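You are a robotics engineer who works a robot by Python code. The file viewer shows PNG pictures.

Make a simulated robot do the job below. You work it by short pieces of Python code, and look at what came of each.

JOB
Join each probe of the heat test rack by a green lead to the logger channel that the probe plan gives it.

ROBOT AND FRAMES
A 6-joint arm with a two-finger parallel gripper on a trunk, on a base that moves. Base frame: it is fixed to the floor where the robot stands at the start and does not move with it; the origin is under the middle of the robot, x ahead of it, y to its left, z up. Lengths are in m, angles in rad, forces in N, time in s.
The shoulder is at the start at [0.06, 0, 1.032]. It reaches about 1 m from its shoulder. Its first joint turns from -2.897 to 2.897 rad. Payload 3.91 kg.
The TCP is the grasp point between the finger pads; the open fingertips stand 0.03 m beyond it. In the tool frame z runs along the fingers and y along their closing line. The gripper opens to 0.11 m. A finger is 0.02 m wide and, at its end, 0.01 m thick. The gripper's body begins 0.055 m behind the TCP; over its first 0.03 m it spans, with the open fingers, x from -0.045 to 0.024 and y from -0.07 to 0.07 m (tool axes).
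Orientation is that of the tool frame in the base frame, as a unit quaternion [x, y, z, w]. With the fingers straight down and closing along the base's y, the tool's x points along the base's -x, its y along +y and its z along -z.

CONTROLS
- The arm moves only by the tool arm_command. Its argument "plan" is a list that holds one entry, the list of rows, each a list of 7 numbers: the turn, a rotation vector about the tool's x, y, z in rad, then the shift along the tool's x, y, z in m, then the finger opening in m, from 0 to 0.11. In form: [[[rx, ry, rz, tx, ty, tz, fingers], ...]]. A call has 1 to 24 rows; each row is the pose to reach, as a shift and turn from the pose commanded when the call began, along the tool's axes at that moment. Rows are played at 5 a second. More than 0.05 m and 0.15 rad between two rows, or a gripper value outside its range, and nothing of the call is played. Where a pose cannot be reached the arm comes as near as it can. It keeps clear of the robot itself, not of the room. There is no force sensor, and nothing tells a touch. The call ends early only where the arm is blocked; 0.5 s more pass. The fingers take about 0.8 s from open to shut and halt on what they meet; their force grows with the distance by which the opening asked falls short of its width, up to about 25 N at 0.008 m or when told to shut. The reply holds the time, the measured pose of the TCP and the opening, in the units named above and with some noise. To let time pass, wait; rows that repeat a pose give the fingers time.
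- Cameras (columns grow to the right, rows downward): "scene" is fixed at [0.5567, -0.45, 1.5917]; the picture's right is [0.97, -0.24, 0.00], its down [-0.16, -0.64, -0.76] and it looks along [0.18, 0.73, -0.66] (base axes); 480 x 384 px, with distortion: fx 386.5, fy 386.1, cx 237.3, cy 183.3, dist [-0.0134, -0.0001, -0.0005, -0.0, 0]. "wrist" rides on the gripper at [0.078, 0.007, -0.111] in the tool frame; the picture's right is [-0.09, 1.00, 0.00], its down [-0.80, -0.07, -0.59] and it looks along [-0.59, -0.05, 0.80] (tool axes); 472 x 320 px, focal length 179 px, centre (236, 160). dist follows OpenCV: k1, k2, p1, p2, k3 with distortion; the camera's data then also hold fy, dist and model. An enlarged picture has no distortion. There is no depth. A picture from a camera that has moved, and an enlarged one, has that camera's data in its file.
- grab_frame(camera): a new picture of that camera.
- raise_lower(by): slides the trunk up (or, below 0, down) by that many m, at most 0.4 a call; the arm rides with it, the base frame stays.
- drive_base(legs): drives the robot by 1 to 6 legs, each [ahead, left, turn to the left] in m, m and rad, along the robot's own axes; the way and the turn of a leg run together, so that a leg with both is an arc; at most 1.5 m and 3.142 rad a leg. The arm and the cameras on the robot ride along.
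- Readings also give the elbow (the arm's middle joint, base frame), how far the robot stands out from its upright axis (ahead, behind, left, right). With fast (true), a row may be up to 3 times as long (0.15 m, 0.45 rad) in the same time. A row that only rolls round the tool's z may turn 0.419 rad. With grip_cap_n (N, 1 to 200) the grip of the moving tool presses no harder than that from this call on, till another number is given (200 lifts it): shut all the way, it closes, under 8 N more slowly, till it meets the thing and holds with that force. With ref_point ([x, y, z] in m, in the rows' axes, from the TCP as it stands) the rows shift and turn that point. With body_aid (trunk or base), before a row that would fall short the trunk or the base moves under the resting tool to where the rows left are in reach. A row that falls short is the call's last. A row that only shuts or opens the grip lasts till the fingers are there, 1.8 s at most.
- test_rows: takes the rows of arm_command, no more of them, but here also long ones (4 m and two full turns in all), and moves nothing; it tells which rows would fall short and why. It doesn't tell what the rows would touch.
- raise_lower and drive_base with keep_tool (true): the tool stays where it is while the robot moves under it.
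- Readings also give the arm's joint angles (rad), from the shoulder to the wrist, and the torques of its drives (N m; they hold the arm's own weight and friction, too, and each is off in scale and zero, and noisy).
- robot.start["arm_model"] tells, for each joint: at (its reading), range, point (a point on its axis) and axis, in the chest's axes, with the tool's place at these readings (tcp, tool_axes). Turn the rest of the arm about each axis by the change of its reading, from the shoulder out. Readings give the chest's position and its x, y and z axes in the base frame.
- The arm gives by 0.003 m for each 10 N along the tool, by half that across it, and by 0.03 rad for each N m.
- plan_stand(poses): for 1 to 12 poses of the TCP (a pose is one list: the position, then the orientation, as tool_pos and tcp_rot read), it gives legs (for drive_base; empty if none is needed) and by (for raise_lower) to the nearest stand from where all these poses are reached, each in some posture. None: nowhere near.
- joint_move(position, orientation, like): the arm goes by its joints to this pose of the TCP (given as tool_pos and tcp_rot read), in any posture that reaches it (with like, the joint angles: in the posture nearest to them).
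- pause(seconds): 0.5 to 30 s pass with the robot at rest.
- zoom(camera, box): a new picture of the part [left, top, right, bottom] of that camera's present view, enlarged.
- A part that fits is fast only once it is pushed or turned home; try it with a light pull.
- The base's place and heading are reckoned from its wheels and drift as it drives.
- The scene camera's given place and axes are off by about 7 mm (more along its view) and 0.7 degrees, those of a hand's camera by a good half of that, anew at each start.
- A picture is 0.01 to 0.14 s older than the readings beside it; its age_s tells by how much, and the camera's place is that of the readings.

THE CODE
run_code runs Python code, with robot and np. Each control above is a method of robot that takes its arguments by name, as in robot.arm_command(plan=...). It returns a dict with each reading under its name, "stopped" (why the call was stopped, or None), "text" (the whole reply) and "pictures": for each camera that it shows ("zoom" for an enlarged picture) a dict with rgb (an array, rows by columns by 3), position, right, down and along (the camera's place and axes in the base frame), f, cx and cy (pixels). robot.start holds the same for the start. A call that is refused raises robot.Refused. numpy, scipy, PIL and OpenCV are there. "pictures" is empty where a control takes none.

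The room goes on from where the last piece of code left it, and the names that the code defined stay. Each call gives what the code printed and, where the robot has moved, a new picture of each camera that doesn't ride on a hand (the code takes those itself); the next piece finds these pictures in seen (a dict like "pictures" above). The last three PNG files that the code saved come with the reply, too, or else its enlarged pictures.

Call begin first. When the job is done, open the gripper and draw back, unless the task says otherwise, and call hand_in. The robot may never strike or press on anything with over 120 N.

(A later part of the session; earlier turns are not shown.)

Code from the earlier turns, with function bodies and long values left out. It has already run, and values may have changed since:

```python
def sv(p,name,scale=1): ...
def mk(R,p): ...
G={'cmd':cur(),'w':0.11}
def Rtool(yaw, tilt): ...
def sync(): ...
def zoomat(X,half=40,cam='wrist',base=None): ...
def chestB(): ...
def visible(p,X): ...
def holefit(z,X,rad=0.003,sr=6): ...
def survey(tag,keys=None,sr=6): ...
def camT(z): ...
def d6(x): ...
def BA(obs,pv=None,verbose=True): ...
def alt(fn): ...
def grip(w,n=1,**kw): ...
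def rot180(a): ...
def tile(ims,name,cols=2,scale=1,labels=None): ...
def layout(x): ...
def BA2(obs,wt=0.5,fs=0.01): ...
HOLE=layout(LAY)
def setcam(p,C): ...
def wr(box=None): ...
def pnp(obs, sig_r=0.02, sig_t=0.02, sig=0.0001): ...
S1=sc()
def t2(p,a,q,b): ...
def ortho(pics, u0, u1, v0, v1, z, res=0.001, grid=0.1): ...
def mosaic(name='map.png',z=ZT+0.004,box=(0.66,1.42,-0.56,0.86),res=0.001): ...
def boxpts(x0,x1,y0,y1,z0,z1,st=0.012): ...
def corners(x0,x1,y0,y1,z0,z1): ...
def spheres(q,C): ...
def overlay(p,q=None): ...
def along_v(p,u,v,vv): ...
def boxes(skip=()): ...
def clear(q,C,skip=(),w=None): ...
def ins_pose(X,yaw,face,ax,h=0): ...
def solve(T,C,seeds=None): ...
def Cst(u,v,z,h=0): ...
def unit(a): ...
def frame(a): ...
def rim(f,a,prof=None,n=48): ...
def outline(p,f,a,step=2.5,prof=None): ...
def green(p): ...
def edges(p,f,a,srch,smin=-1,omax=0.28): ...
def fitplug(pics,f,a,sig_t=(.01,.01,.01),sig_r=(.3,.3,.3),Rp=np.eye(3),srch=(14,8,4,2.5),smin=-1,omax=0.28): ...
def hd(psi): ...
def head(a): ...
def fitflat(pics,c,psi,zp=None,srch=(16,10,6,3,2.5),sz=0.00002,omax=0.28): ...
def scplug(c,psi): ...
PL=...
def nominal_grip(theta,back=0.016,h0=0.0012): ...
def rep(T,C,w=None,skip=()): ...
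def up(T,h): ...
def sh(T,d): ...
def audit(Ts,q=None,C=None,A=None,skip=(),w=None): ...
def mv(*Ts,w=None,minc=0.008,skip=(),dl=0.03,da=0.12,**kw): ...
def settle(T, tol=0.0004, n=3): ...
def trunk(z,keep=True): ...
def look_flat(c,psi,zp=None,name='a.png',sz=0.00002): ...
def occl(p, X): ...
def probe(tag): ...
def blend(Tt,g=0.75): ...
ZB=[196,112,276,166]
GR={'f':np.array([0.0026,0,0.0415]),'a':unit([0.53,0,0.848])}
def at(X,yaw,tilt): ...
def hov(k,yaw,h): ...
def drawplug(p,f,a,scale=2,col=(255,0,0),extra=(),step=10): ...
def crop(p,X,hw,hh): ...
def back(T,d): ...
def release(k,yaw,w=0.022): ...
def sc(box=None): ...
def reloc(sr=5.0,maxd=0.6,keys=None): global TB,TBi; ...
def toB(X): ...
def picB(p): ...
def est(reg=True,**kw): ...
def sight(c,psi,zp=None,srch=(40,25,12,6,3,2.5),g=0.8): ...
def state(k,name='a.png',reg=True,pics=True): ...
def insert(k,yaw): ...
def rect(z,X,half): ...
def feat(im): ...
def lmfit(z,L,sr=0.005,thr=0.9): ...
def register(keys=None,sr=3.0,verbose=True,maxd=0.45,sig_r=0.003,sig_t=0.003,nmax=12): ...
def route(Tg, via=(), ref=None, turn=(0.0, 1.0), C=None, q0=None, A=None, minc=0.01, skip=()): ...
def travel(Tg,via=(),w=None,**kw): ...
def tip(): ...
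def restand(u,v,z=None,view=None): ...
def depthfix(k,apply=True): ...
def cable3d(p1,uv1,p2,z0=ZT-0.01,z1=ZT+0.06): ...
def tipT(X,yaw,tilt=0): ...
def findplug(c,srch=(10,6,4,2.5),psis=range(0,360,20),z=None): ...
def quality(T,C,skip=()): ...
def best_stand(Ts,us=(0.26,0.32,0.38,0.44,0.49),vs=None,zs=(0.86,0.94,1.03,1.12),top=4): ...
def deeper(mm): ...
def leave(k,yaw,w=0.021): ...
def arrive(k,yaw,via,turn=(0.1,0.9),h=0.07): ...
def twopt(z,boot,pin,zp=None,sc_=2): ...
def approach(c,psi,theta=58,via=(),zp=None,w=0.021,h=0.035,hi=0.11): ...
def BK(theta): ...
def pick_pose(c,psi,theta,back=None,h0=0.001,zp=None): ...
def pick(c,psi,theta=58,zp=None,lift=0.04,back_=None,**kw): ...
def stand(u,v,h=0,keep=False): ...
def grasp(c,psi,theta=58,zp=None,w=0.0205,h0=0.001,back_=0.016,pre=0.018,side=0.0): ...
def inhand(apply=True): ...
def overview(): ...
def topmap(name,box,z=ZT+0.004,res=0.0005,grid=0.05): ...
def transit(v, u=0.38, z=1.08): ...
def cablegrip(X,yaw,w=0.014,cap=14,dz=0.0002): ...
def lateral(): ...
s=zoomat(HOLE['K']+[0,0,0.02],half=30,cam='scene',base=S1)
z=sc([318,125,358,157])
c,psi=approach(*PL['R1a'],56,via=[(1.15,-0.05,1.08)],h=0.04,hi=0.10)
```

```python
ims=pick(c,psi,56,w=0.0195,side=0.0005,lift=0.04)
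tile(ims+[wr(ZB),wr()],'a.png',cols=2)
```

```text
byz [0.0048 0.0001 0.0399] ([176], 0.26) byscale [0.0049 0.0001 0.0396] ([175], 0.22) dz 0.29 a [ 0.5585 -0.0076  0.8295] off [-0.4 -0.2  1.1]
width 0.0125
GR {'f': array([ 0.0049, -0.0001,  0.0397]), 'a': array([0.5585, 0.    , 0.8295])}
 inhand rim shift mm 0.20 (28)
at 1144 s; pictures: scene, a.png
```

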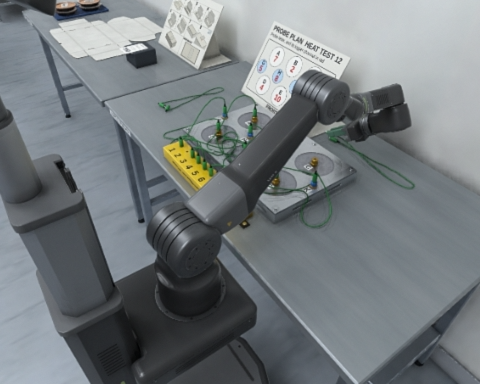

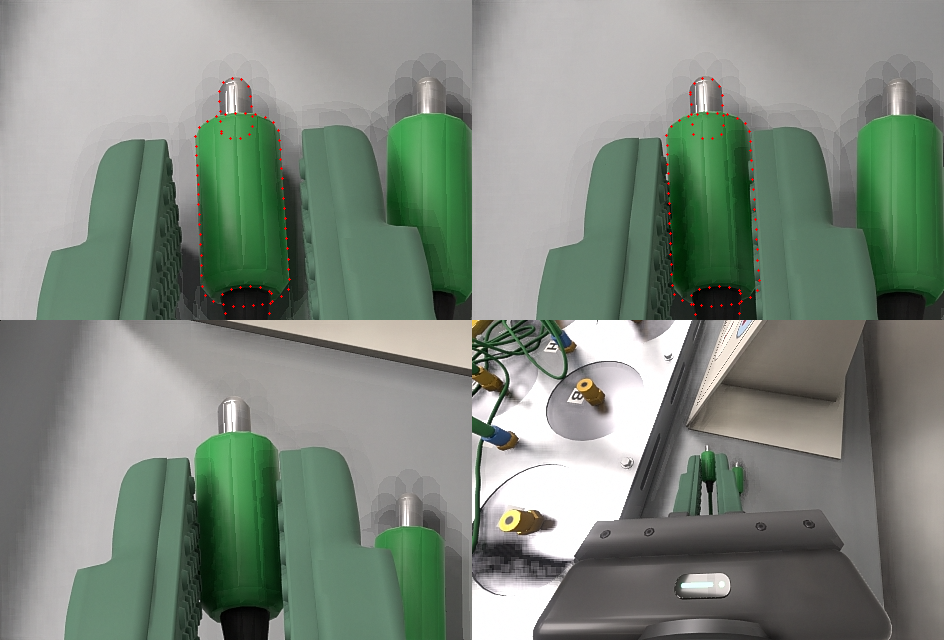

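```python
mv(sh(G['cmd'],[0,-0.02,0.05]),dl=0.02)
travel(at([1.16,0.0,0.99],0,15),ref=GR['f'],via=[(1.22,0.04,0.98)])
stand(0.46,-0.08,keep=True);trunk(0.90)
mv(at([1.11,0.0,0.98],25,34))
reloc(sr=8.0)
arrive('C',25,via=[])
sv(sc([270,100,450,244]),'c.png',2)
```

```text
route (0.0886, 'wall', 'hand') j6 1.06 q [-0.34  0.6   1.23 -0.1   1.06  0.38]
chest [ 0.4617 -0.0804  0.9831]
reg C,lC,B,lB,lA 0.04 true-read [-0.7893  0.8513  1.492 ] [-0.0037  0.1545  0.2115]
route (0.098, 'plugK', 'hand') j6 0.71 q [-0.23  0.4   1.46  0.17  0.71 -0.3 ]
 inhand rim shift mm -0.10 (28)
 depthfix: boot not clear []
 face-hole [-1.13  0.84 22.91] cmd z 22.1 axis [0.004 0.004] w 0.0125 tq [-16.78  -6.04] reg lC,C,B,lA 0.02
at 1157 s; pictures: scene, a.png, c.png
```

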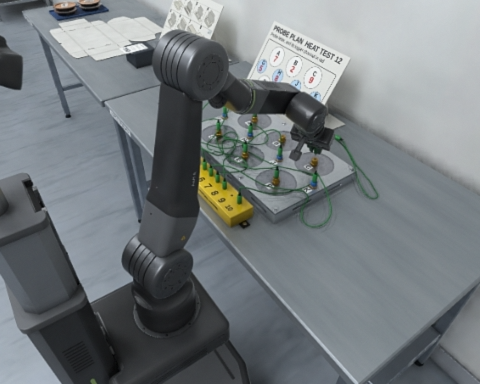

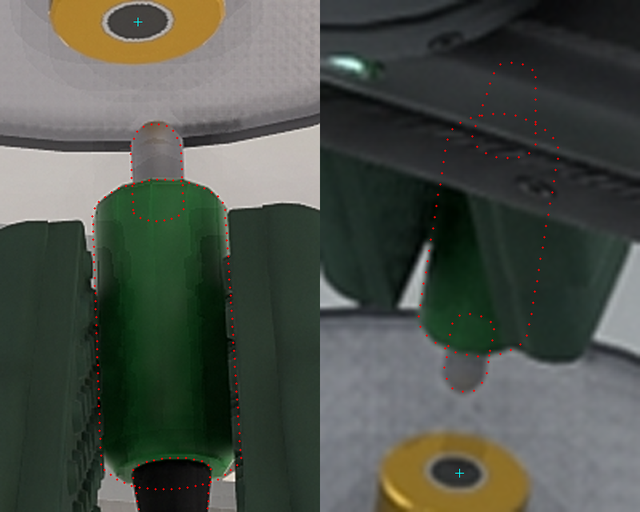

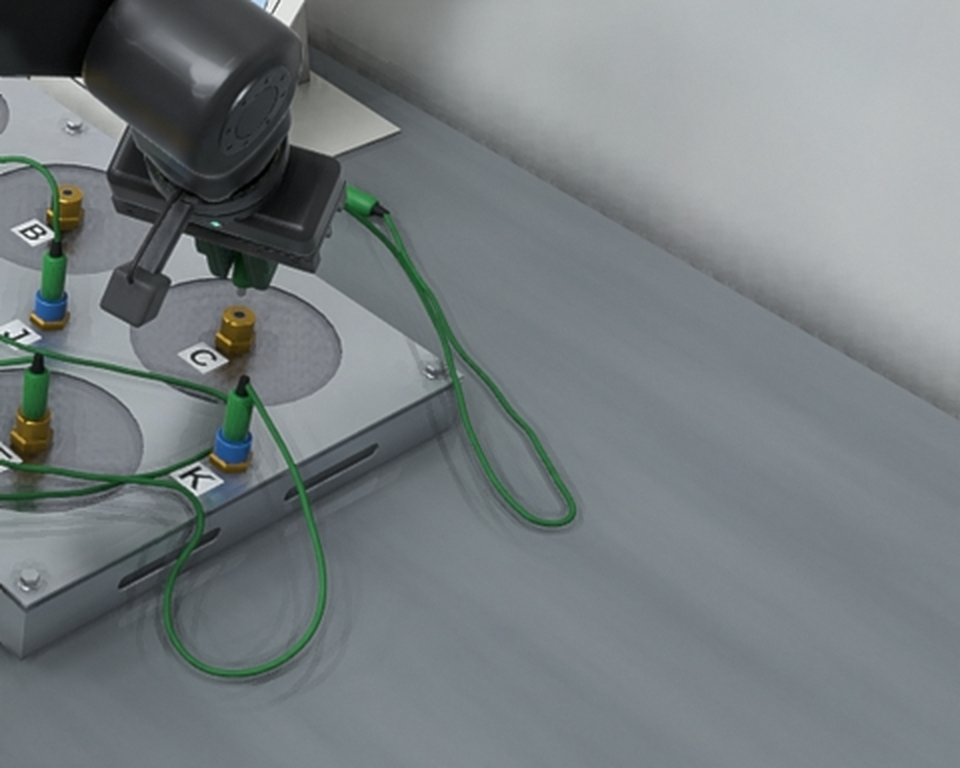

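```python
deeper(0.6)
d=insert('C',25);print(d)
```

```text
inhand rim shift mm 0.01 (29)
 face-hole [-0.65  1.06 22.64] cmd z 21.8 axis [0.004 0.004] w 0.0125 tq [-16.78  -6.04] reg lC,C,B,lA 0.02
 face-hole [ 0.7  -0.23 13.19] cmd z 13.0 axis [-0. -0.] w 0.0125 tq [-16.39  -5.94] reg lC,C,B,lA 0.01
 face-hole [0.18 0.43 6.62] cmd z 4.5 axis [ 0.006 -0.   ] w 0.0125 tq [-13.64  -4.26] reg lC,lA 0.00
 inhand rim shift mm 0.12 (29)
 face-hole [-0.22  0.14  0.71] cmd z -5.5 axis [0.011 0.001] w 0.0125 tq [-9.34 -1.84] reg lC,lA 0.00
 face-hole [-0.46 -0.02  0.94] cmd z 0.8 axis [ 0.003 -0.001] w 0.0125 tq [-16.15  -4.75] reg lC,lA 0.00
 face-hole [-0.02  0.22  0.51] cmd z -5.0 axis [0.014 0.004] w 0.0125 tq [-9.17 -0.22] reg lC,lA 0.00
 inhand rim shift mm 0.07 (29)
[-0.0209  0.2153  0.5129]
at 1162 s; pictures: scene, a.png
```

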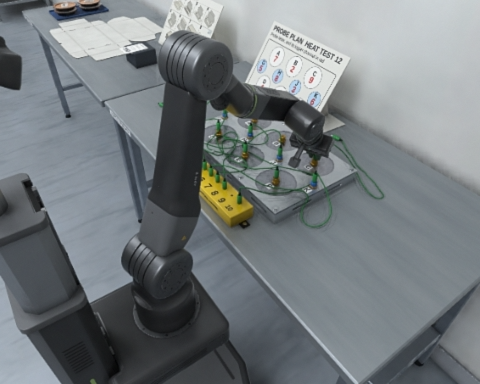

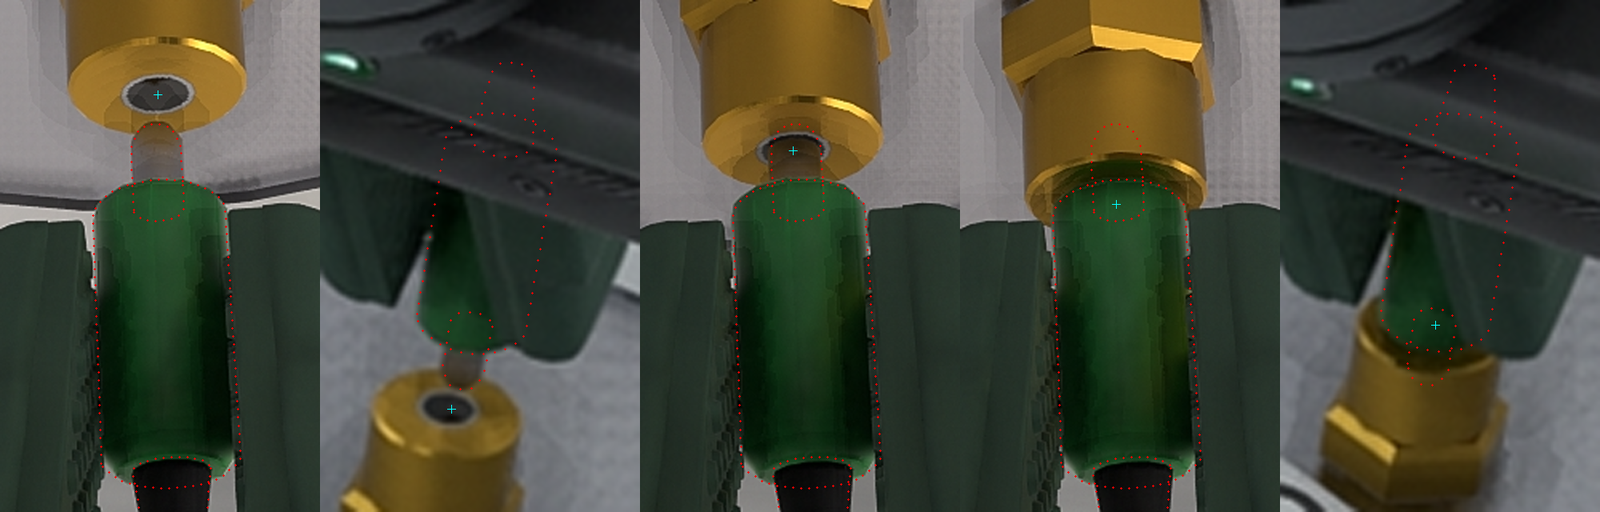

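```python
release('C',25,0.021)
z0=zoomat(HOLE['C']+[0,0,0.012],half=22)
mv(up(G['cmd'],0.16));trunk(0.98)
travel(mk(Rtool(0,0),[1.0,-0.22,1.15]))
s=zoomat(HOLE['C']+[0,0,0.02],half=30,cam='scene',base=S1)
tile([z0,s],'a.png',scale=1.5)
z=sc([318,125,358,157]);sv(z,'b.png',2)
sv(sc([270,100,450,244]),'c.png',2)
```

```text
route (0.186, 'table', 'arm15') j6 0.91 q [ 0.15  0.43  1.1   0.    1.61 -0.15]
at 1171 s; pictures: scene, a.png, b.png, c.png
```

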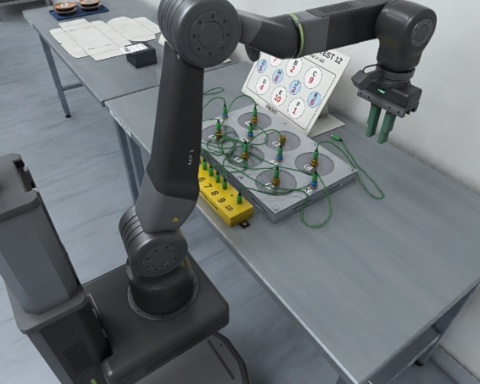

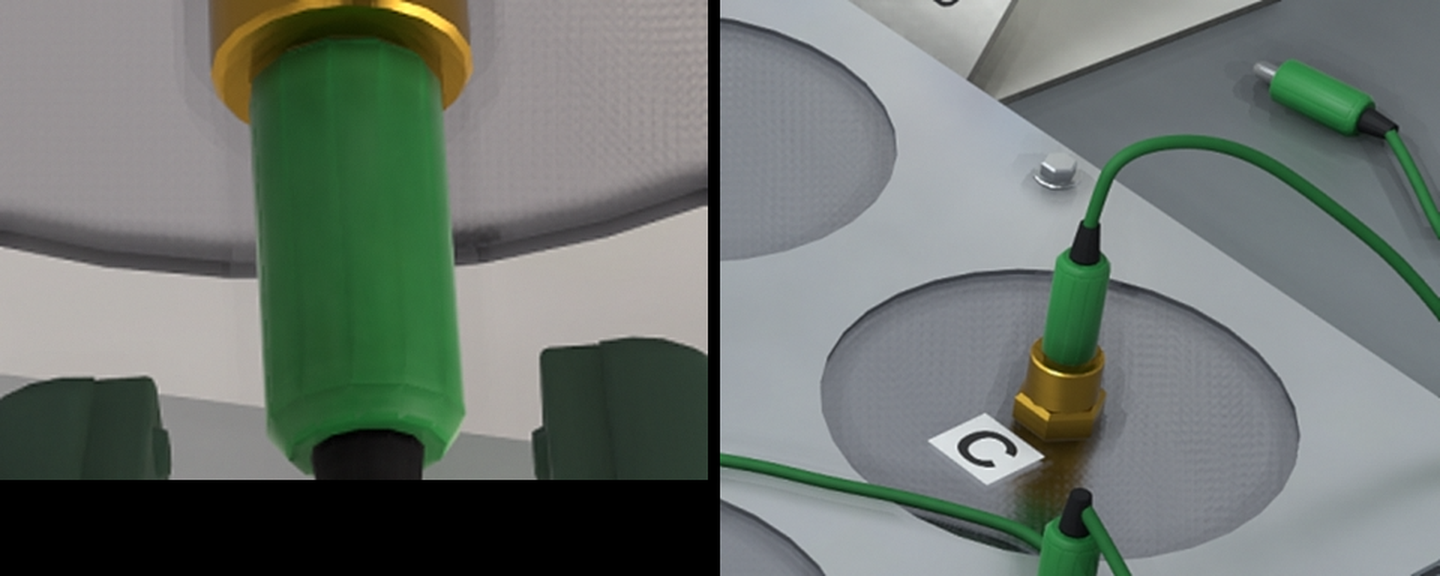

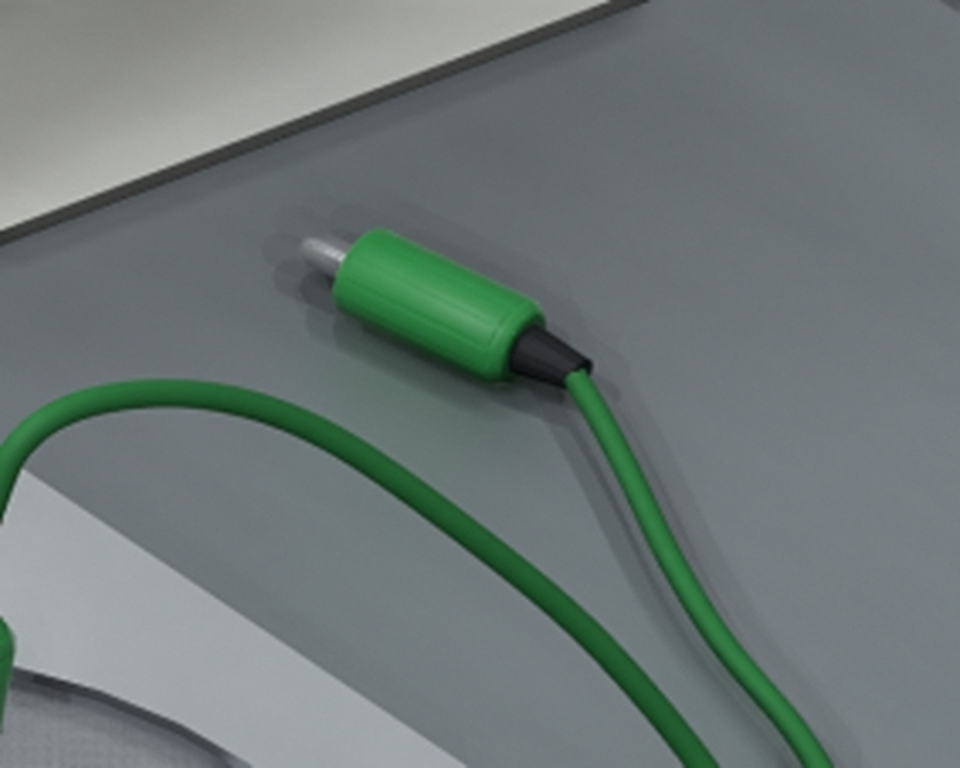

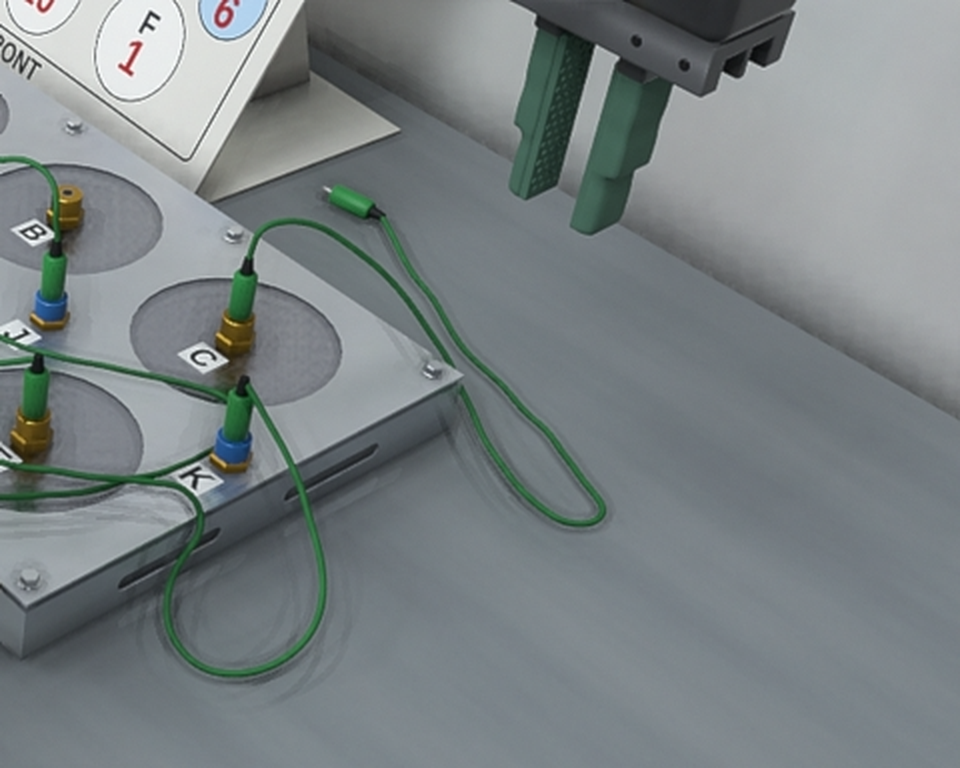

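```python
PL['R1b']=twopt(z,(582,374),(306,246))
print(rep(pick_pose(*PL['R1b'],56),Cst(0.515,-0.12,0.98)))
travel(mk(Rtool(0,0),[1.0,-0.10,1.15]))
stand(0.515,-0.12,keep=True);trunk(1.0)
reloc(sr=8.0)
c,psi=approach(*PL['R1b'],55,via=[(1.15,-0.05,1.10),(1.27,0.03,1.02)],h=0.04,hi=0.09)
```

```text
[1.2899 0.1104 0.8276] 99.0 ([99], 0.54) len 47.3
[([-0.1, 1.35, 0.39, 0.98, 1.52, 1.4], (0.0271, 'table', 'hand'))]
route (0.1858, 'table', 'arm15') j6 1.59 q [-0.1   0.38  1.17 -0.    1.59  0.1 ]
chest [ 0.5118 -0.1176  0.9803]
reg lK,lF,lC,B,lB,lH,lA 0.02 true-read [ 0.9591 -0.7176  0.8981] [-0.0698 -0.055  -0.0169]
[([-0.1, 1.38, 0.37, 0.96, 1.51, 1.39], (0.0289, 'table', 'hand'))]
route (0.0521, 'wall', 'hand') j6 1.52 q [-0.1   1.26  0.36  0.96  1.58  1.5 ]
plug [1.2907 0.1103 0.8276] 99.8 ([148], 0.25) shift [ 0.8 -0.1 -0. ]
at 1181 s; pictures: scene, a.png
```

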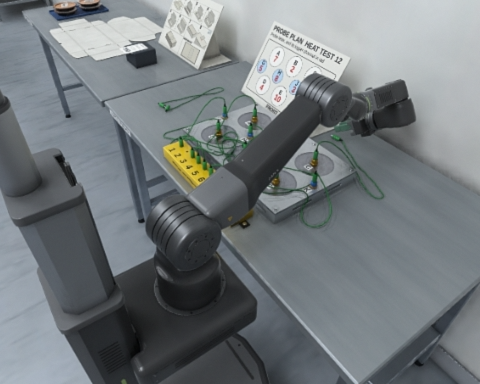

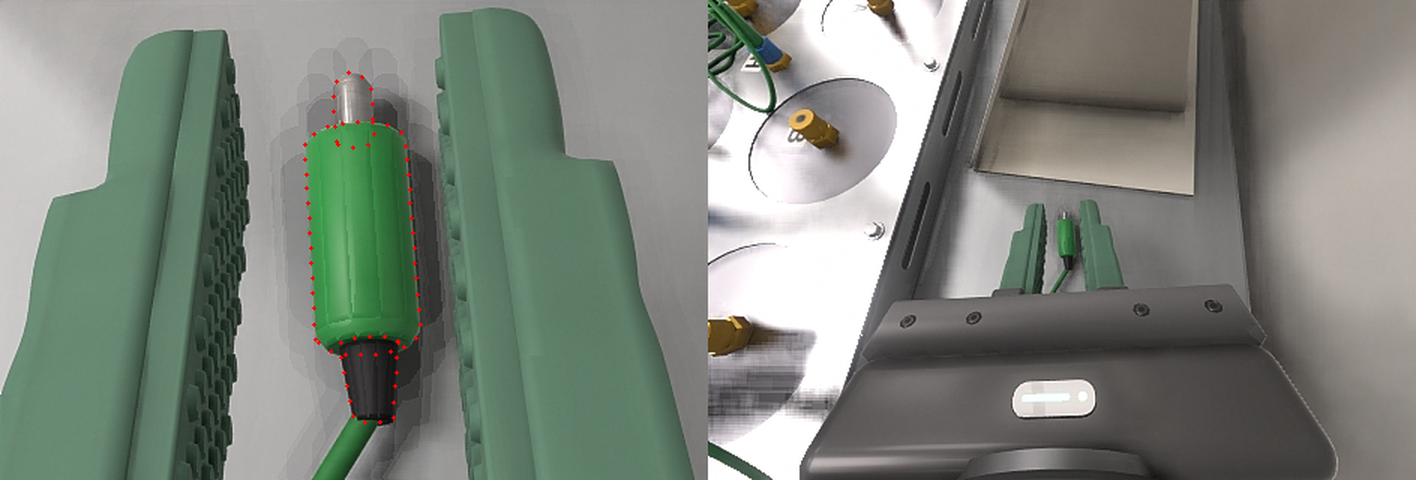

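```python
ims=pick(c,psi,55,lift=0.04)
tile(ims+[wr(ZB),wr()],'a.png',cols=2)
mv(sh(G['cmd'],[-0.01,-0.03,0.06]),dl=0.02)
travel(at([1.0,-0.10,1.17],0,30),ref=GR['f'],via=[(1.22,-0.02,1.02),(1.12,-0.12,1.12)])
sv(sc([220,40,450,270]),'b.png',2)
```

```text
byz [0.0053 0.0012 0.0407] ([181], 0.33) byscale [0.0046 0.0011 0.0421] ([181], 0.22) dz -1.36 a [ 0.5745 -0.0018  0.8185] off [ 0.9  1.5 -0.4]
width 0.0125
GR {'f': array([ 0.0048, -0.0001,  0.0417]), 'a': array([0.5745, 0.    , 0.8185])}
 inhand rim shift mm -0.01 (28)
route (0.072, 'wall', 'hand') j6 1.07 q [-0.27 -0.02  1.6  -0.15  1.07  0.31]
at 1191 s; pictures: scene, a.png, b.png
```

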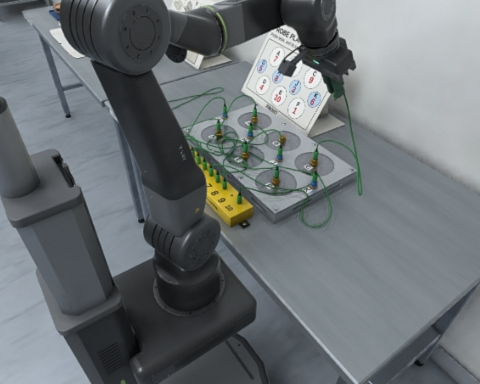

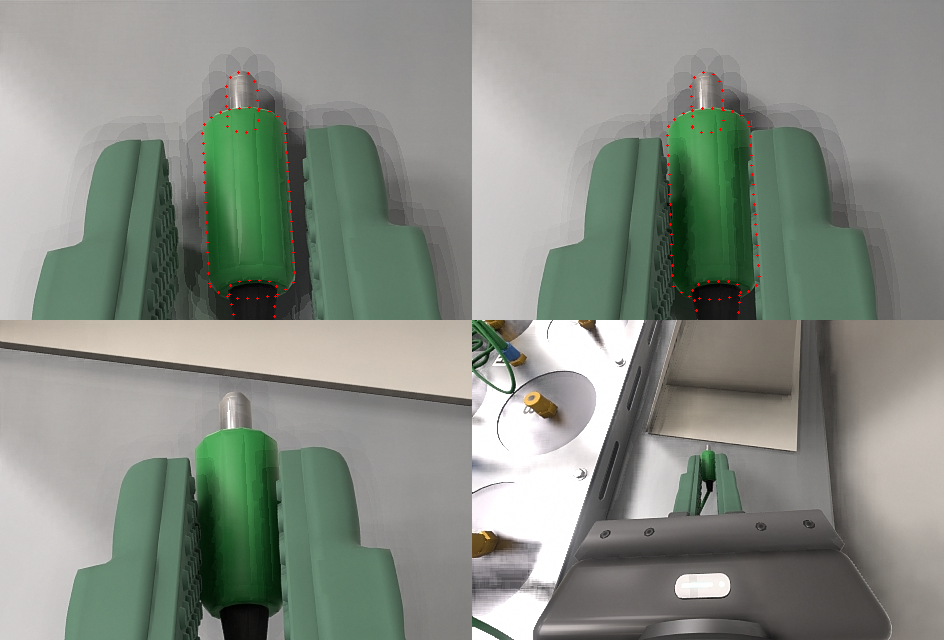

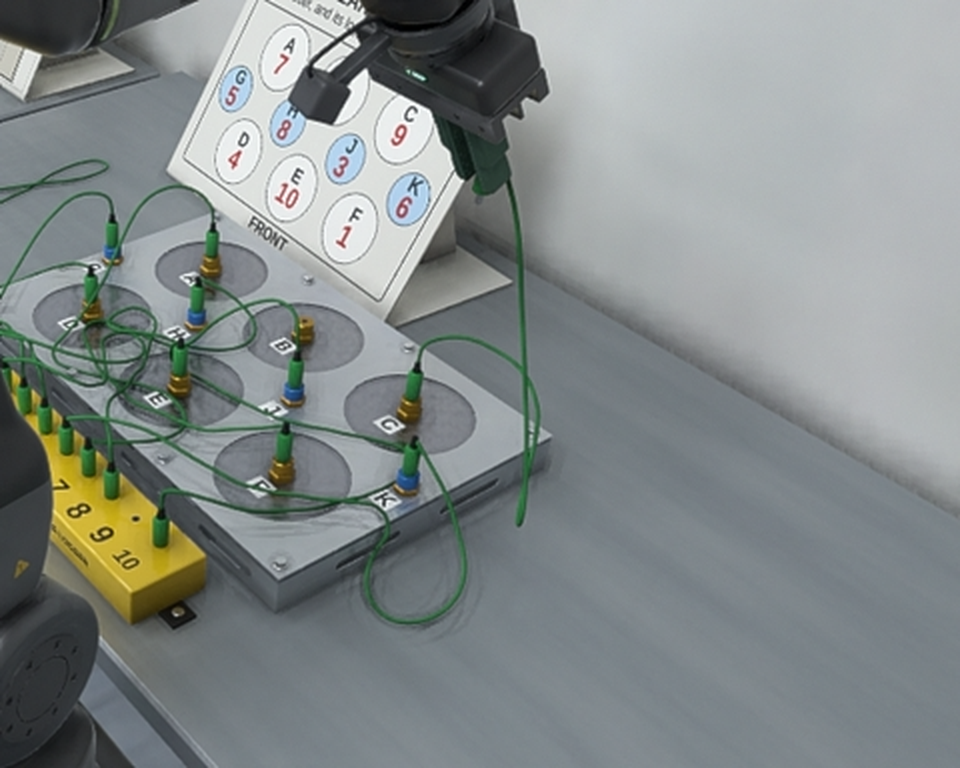

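```python
stand(0.36,-0.05,keep=True)
mv(at([0.88,-0.04,1.16],0,32));trunk(0.88)
reloc(sr=8.0)
print(rep(hov('9',0,0),chestB()))
arrive('9',0,via=[(0.80,0.03,1.06),(0.782,0.041,0.98)])
sv(sc([170,110,400,294]),'b.png',2);sv(wr(),'c.png',2)
```

```text
chest [ 0.3605 -0.0504  0.9982]
reg lK,lC,lH,lB 0.01 true-read [-4.1708 -0.1071 -0.0868] [ 0.0614 -0.0366  0.1035]
[([-0.51, 0.12, 2.22, -0.87, 0.38, 1.27], (0.0581, 'plug7', 'hand'))]
route (0.1154, 'plug7', 'hand') j6 0.64 q [-0.56 -0.01  2.06 -0.54  0.64  0.93]
 inhand rim shift mm -0.23 (28)
 depthfix px [1.2 0.9 1.1 1.3 0.5 0.3 0.7] gain 1.71 -> 0.52 mm
 face-hole [ 1.17  1.48 23.65] cmd z 22.2 axis [-0.001 -0.   ] w 0.0125 tq [-5.97 -5.17] reg d9,d8,d10,d7,9,d6,d5 0.02
at 1204 s; pictures: scene, a.png, b.png, c.png
```

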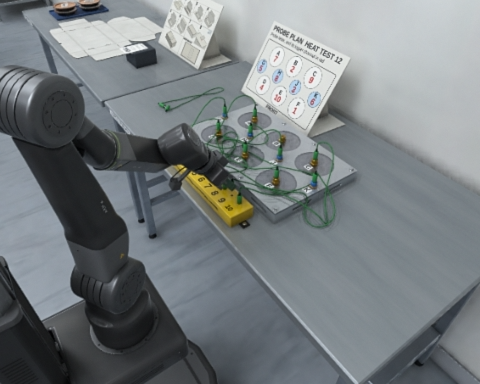

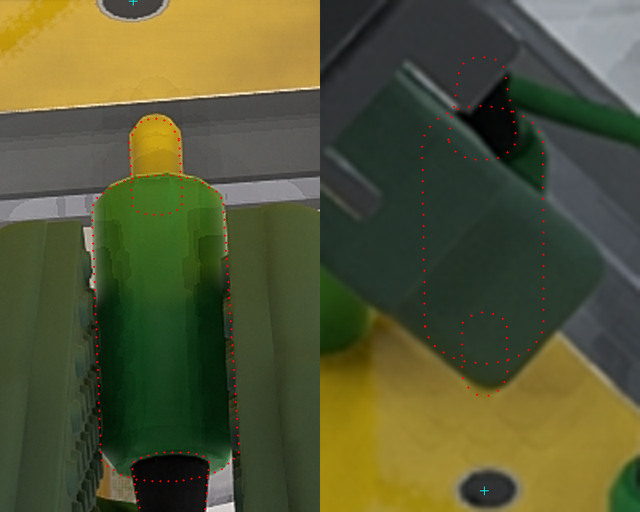

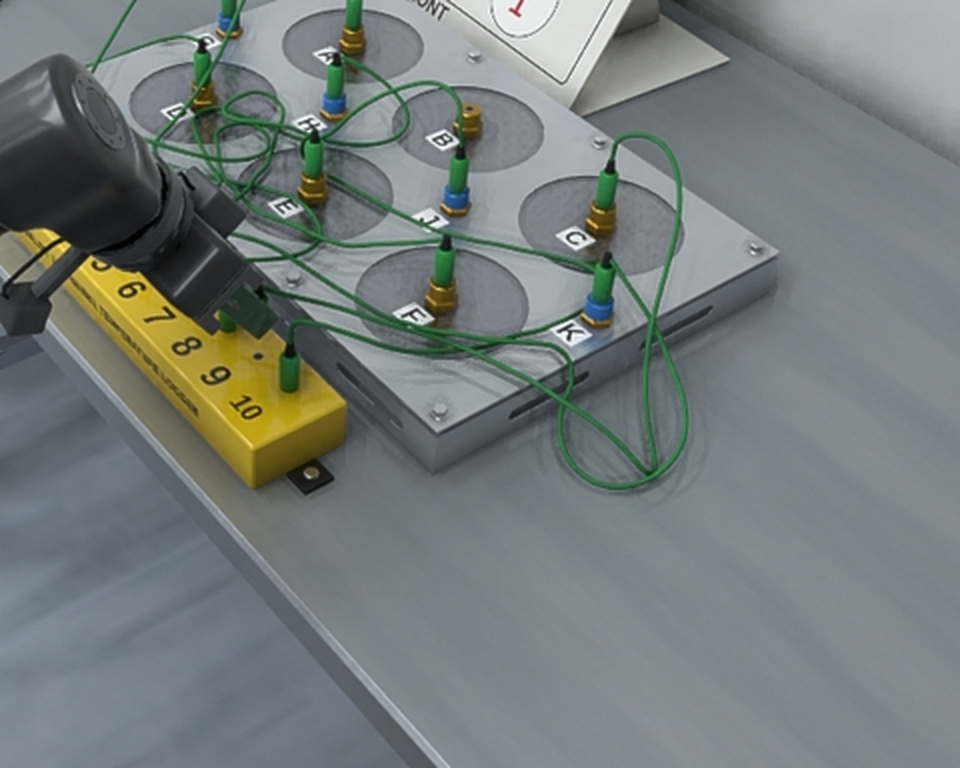

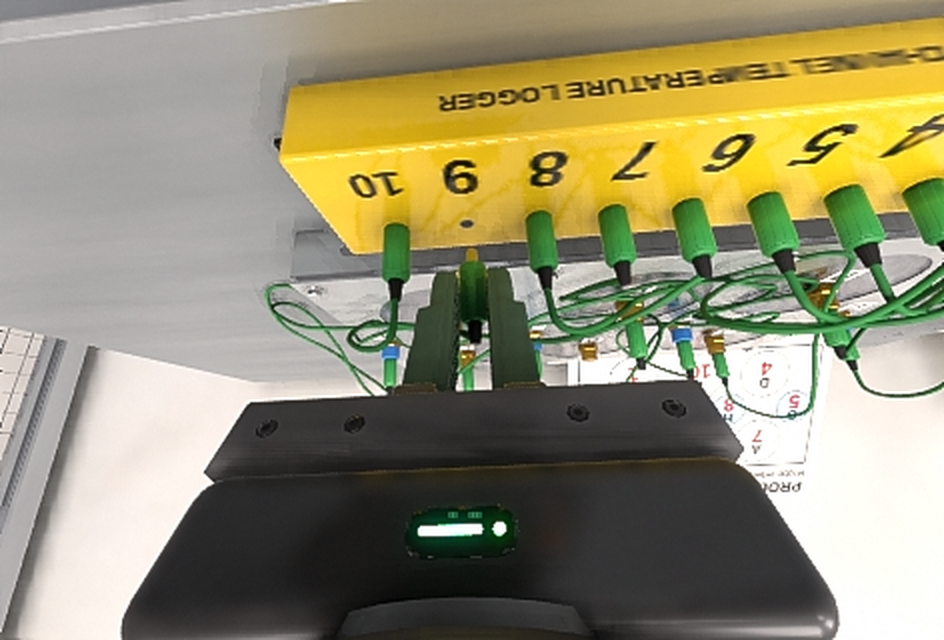

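```python
deeper(0.2)
d=insert('9',0);print(d)
```

```text
inhand rim shift mm 0.00 (29)
 face-hole [ 1.34  1.48 23.57] cmd z 22.1 axis [-0.001 -0.   ] w 0.0125 tq [-5.97 -5.17] reg d9,d8,d10,d7,9,d6,d5 0.02
 face-hole [-0.75  0.81 13.59] cmd z 13.0 axis [-0.001  0.   ] w 0.0125 tq [-5.29 -4.86] reg d9,d8,d10,d7,9,d6,d5 0.01
 face-hole [ 0.1   0.53 13.1 ] cmd z 13.0 axis [-0.001 -0.   ] w 0.0125 tq [-5.31 -5.18] reg d9,d8,d10,d7,9,d6,d5 0.02
 face-hole [-0.45  0.12  6.16] cmd z 4.5 axis [0.005 0.001] w 0.0125 tq [-4.19 -2.76] reg d9,d8,d10,d7,d6,d5 0.02
 inhand rim shift mm -0.15 (29)
 face-hole [-0.38  0.15 -0.06] cmd z -5.5 axis [0.015 0.002] w 0.0125 tq [1.16 1.07] reg d9,d8,d10,d7,d6,d5 0.02
 face-hole [-0.3   0.14 -0.11] cmd z 0.8 axis [0.003 0.002] w 0.0125 tq [-4.83 -4.68] reg d9,d8,d10,d7,d6,d5 0.02
 face-hole [-0.34  0.16 -0.03] cmd z -5.0 axis [0.018 0.002] w 0.0125 tq [0.95 2.14] reg d9,d8,d10,d7,d6,d5 0.02
 inhand rim shift mm -0.17 (29)
[-0.3361  0.1552 -0.0296]
at 1208 s; pictures: scene, a.png
```

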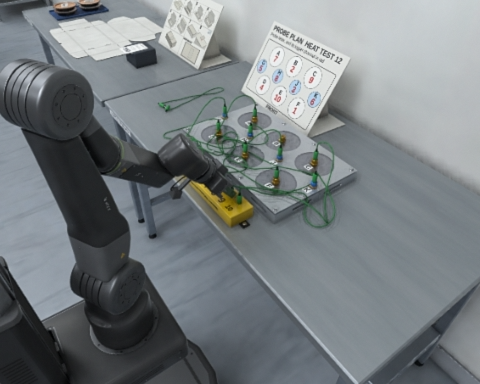

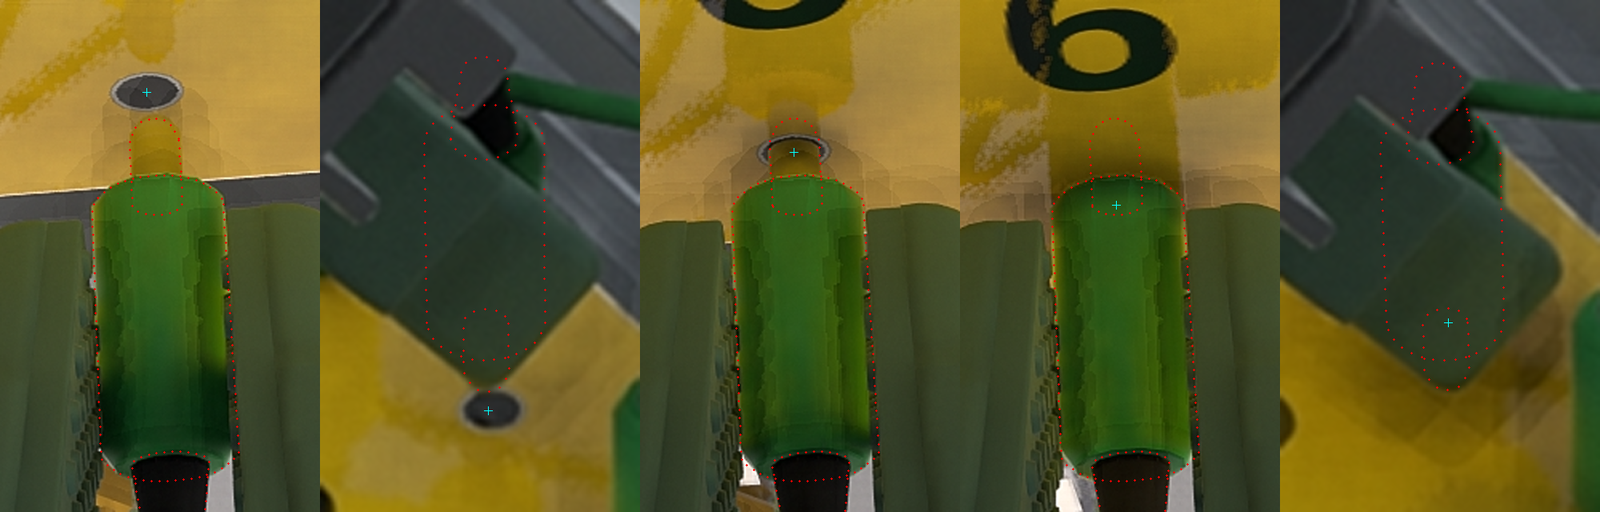

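```python
leave('9',0)
mv(up(G['cmd'],0.14));trunk(1.05)
z=sc([150,90,190,122]);sv(z,'b.png',2)
transit(0.42,u=0.38,z=1.08)
travel(mk(Rtool(0,-20),[1.02,0.58,1.10]),w=0.06)
pics=topmap('a.png',(0.74,1.16,0.25,0.85),res=0.0005)
```

```text
route (0.2592, 'plug7', 'hand') j6 0.68 q [-0.17  0.11  1.52  0.    1.5   0.18]
chest [0.3732 0.4274 1.0482]
route (0.311, 'plugD', 'hand') j6 1.35 q [ 0.17  0.31  1.48  0.    1.35 -0.15]
reg d2,d1,2,d3,d4,d5,d6,lD,d7,d8,lH,lG 0.02 true-read [4.1043 8.8823 3.567 ] [-0.0948 -0.0074 -0.053 ]
[0.3782 0.4359 1.0771]
route (0.2173, 'board4', 'hand') j6 1.38 q [-0.3   0.92  0.73  0.11  1.82  0.32]
at 1230 s; pictures: scene, b.png, a.png
```

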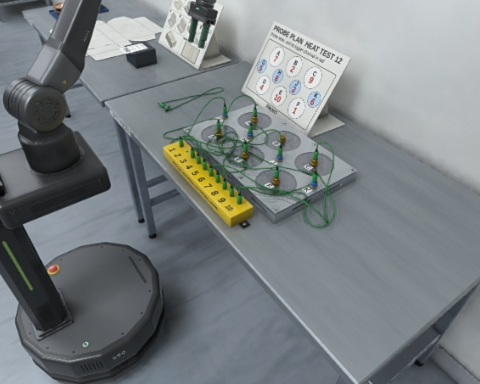

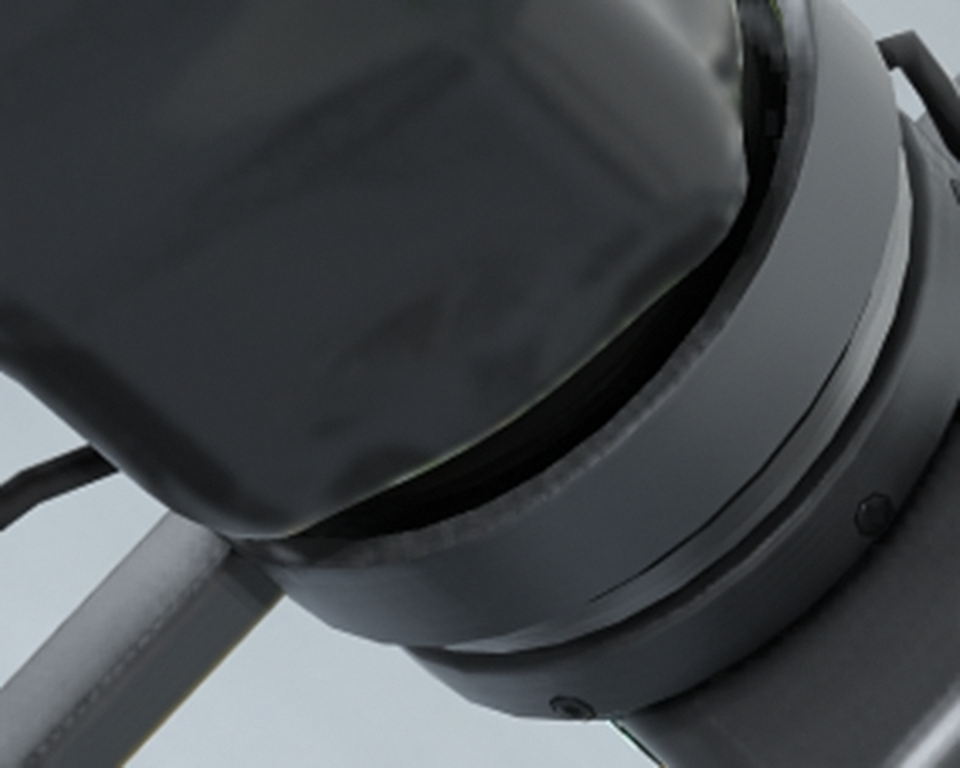

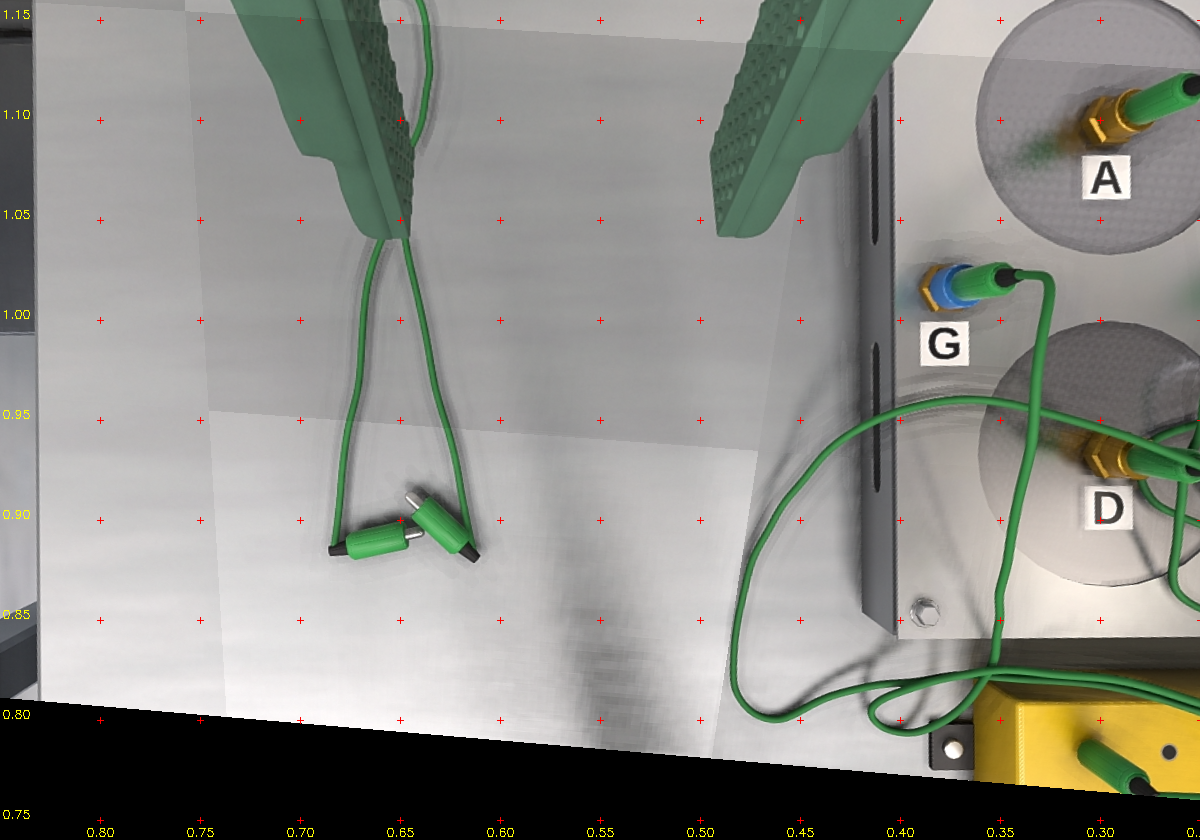

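```python
for th in (58,52):
  for st in [(0.378,0.436,1.077),(0.378,0.436,0.95)]:
    print(th,st,rep(pick_pose(*PL['P3o'],th),Cst(*st)))
print({k:np.round(v,2).tolist() for k,v in boxes(()).items() if not k.startswith('plug')})
sv(sc([60,0,260,160]),'a.png',2)
```

```text
58 (0.378, 0.436, 1.077) [([-0.87, 1.25, 1.31, -0.74, 1.41, -0.45], (0.0235, 'table', 'hand'))]
58 (0.378, 0.436, 0.95) [([-0.87, 1.02, 1.36, -0.73, 1.55, -0.58], (0.0235, 'table', 'hand'))]
52 (0.378, 0.436, 1.077) [([-0.86, 1.2, 1.35, -0.71, 1.32, -0.48], (0.0342, 'table', 'hand'))]
52 (0.378, 0.436, 0.95) [([-0.86, 0.97, 1.38, -0.68, 1.48, -0.61], (0.0342, 'table', 'hand'))]
{'rack': [0.85, 1.18, -0.08, 0.42, 0.8, 0.86], 'logger': [0.75, 0.82, -0.03, 0.36, 0.8, 0.86], 'wall': [1.43, 2.0, -2.0, 3.0, 0.0, 3.0], 'fence': [-1.0, 2.0, -2.0, -0.96, 0.0, 3.0], 'board0': [1.21, 1.39, 0.16, 0.6, 0.8, 0.87], 'board1': [1.23, 1.39, 0.16, 0.6, 0.8, 0.92], 'board2': [1.19, 1.43, 0.93, 1.4, 0.8, 1.15], 'board3': [1.27, 1.39, 0.16, 0.6, 0.8, 1.02], 'board4': [1.29, 1.39, 0.16, 0.6, 0.8, 1.07], 'board5': [1.31, 1.39, 0.16, 0.6, 0.8, 1.12], 'table2': [0.7, 1.45, 0.88, 2.2, 0.74, 0.84], 'box2': [1.0, 1.12, 1.08, 1.25, 0.8, 0.92], 'table': [0.72, 1.42, -0.5, 0.84, 0.74, 0.82], 'postA': [1.08, 1.1, 0.31, 0.33, 0.8, 0.88], 'postB': [1.08, 1.1, 0.16, 0.18, 0.8, 0.88], 'postC': [1.08, 1.1, 0.01, 0.03, 0.8, 0.88], 'postD': [0.93, 0.95, 0.31, 0.33, 0.8, 0.88], 'postE': [0.93, 0.95, 0.16, 0.18, 0.8, 0.88], 'postF': [0.93, 0.95, 0.01, 0.03, 0.8, 0.88], 'postG': [1.0, 1.02, 0.39, 0.41, 0.8, 0.88], 'postH': [1.0, 1.02, 0.23, 0.26, 0.8, 0.88], 'postJ': [1.0, 1.03, 0.08, 0.1, 0.8, 0.88], 'postK': [1.0, 1.03, -0.07, -0.05, 0.8, 0.88]}
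at 1230 s; pictures: a.png
```

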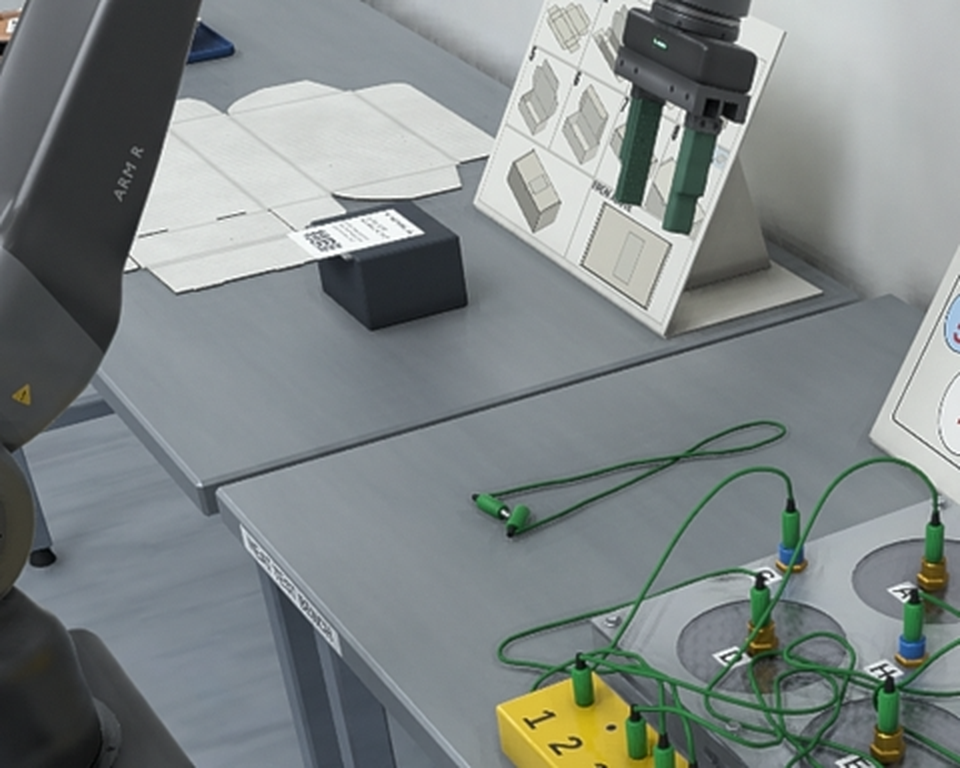

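```python
c,psi=approach(*PL['P3o'],56,via=[(0.92,0.64,1.05)])
```

```text
[([-0.85, 1.23, 1.34, -0.73, 1.38, -0.45], (0.0271, 'table', 'hand'))]
route (0.1371, 'table', 'hand') j6 1.5 q [-0.86  1.03  1.38 -0.72  1.5  -0.56]
plug [0.8901 0.662  0.8276] -77.9 ([155], 0.14) shift [ 0.3 -0.4 -0. ]
at 1236 s; pictures: scene, a.png
```

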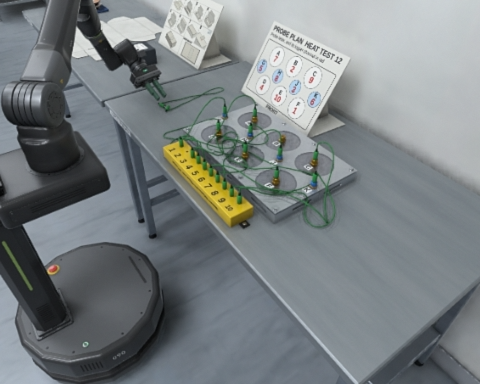

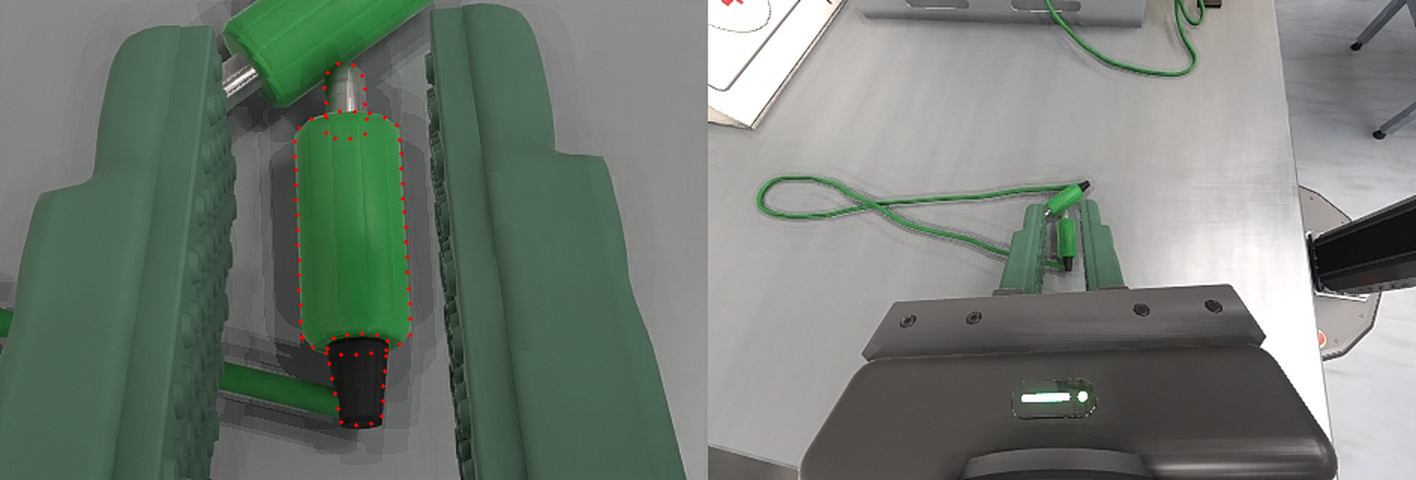

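```python
ims=pick(c,psi,56,lift=0.05)
tile(ims+[wr(ZB),wr()],'a.png',cols=2)
mv(up(G['cmd'],0.05),dl=0.02)
travel(at([0.87,0.50,1.06],0,15),via=[(0.89,0.62,1.02)],ref=GR['f'])
sv(sc([120,40,280,168]),'b.png',2)
for st in [(0.36,0.2,0.88),(0.36,0.4,0.88)]:
    print(st,rep(hov('2',0,0),Cst(*st)))
```

```text
byz [0.004  0.0016 0.039 ] ([170], 0.39) byscale [0.0031 0.0016 0.0408] ([175], 0.16) dz -1.79 a [ 0.5553 -0.0019  0.8316] off [-1.7  0.1 -0.5]
width 0.0124
GR {'f': array([ 0.0034, -0.0001,  0.0403]), 'a': array([0.5553, 0.    , 0.8316])}
 inhand rim shift mm 0.21 (27)
route (0.1402, 'table', 'hand') j6 0.84 q [-0.32  0.28  1.77 -0.11  0.84  0.4 ]
(0.36, 0.2, 0.88) [([-0.54, 0.11, 2.2, -0.77, 0.42, 1.19], (0.0565, 'plug1', 'hand'))]
(0.36, 0.4, 0.88) [([0.17, 0.1, 2.04, 0.22, 0.44, -0.34], (0.0565, 'plug1', 'hand'))]
at 1247 s; pictures: scene, a.png, b.png
```

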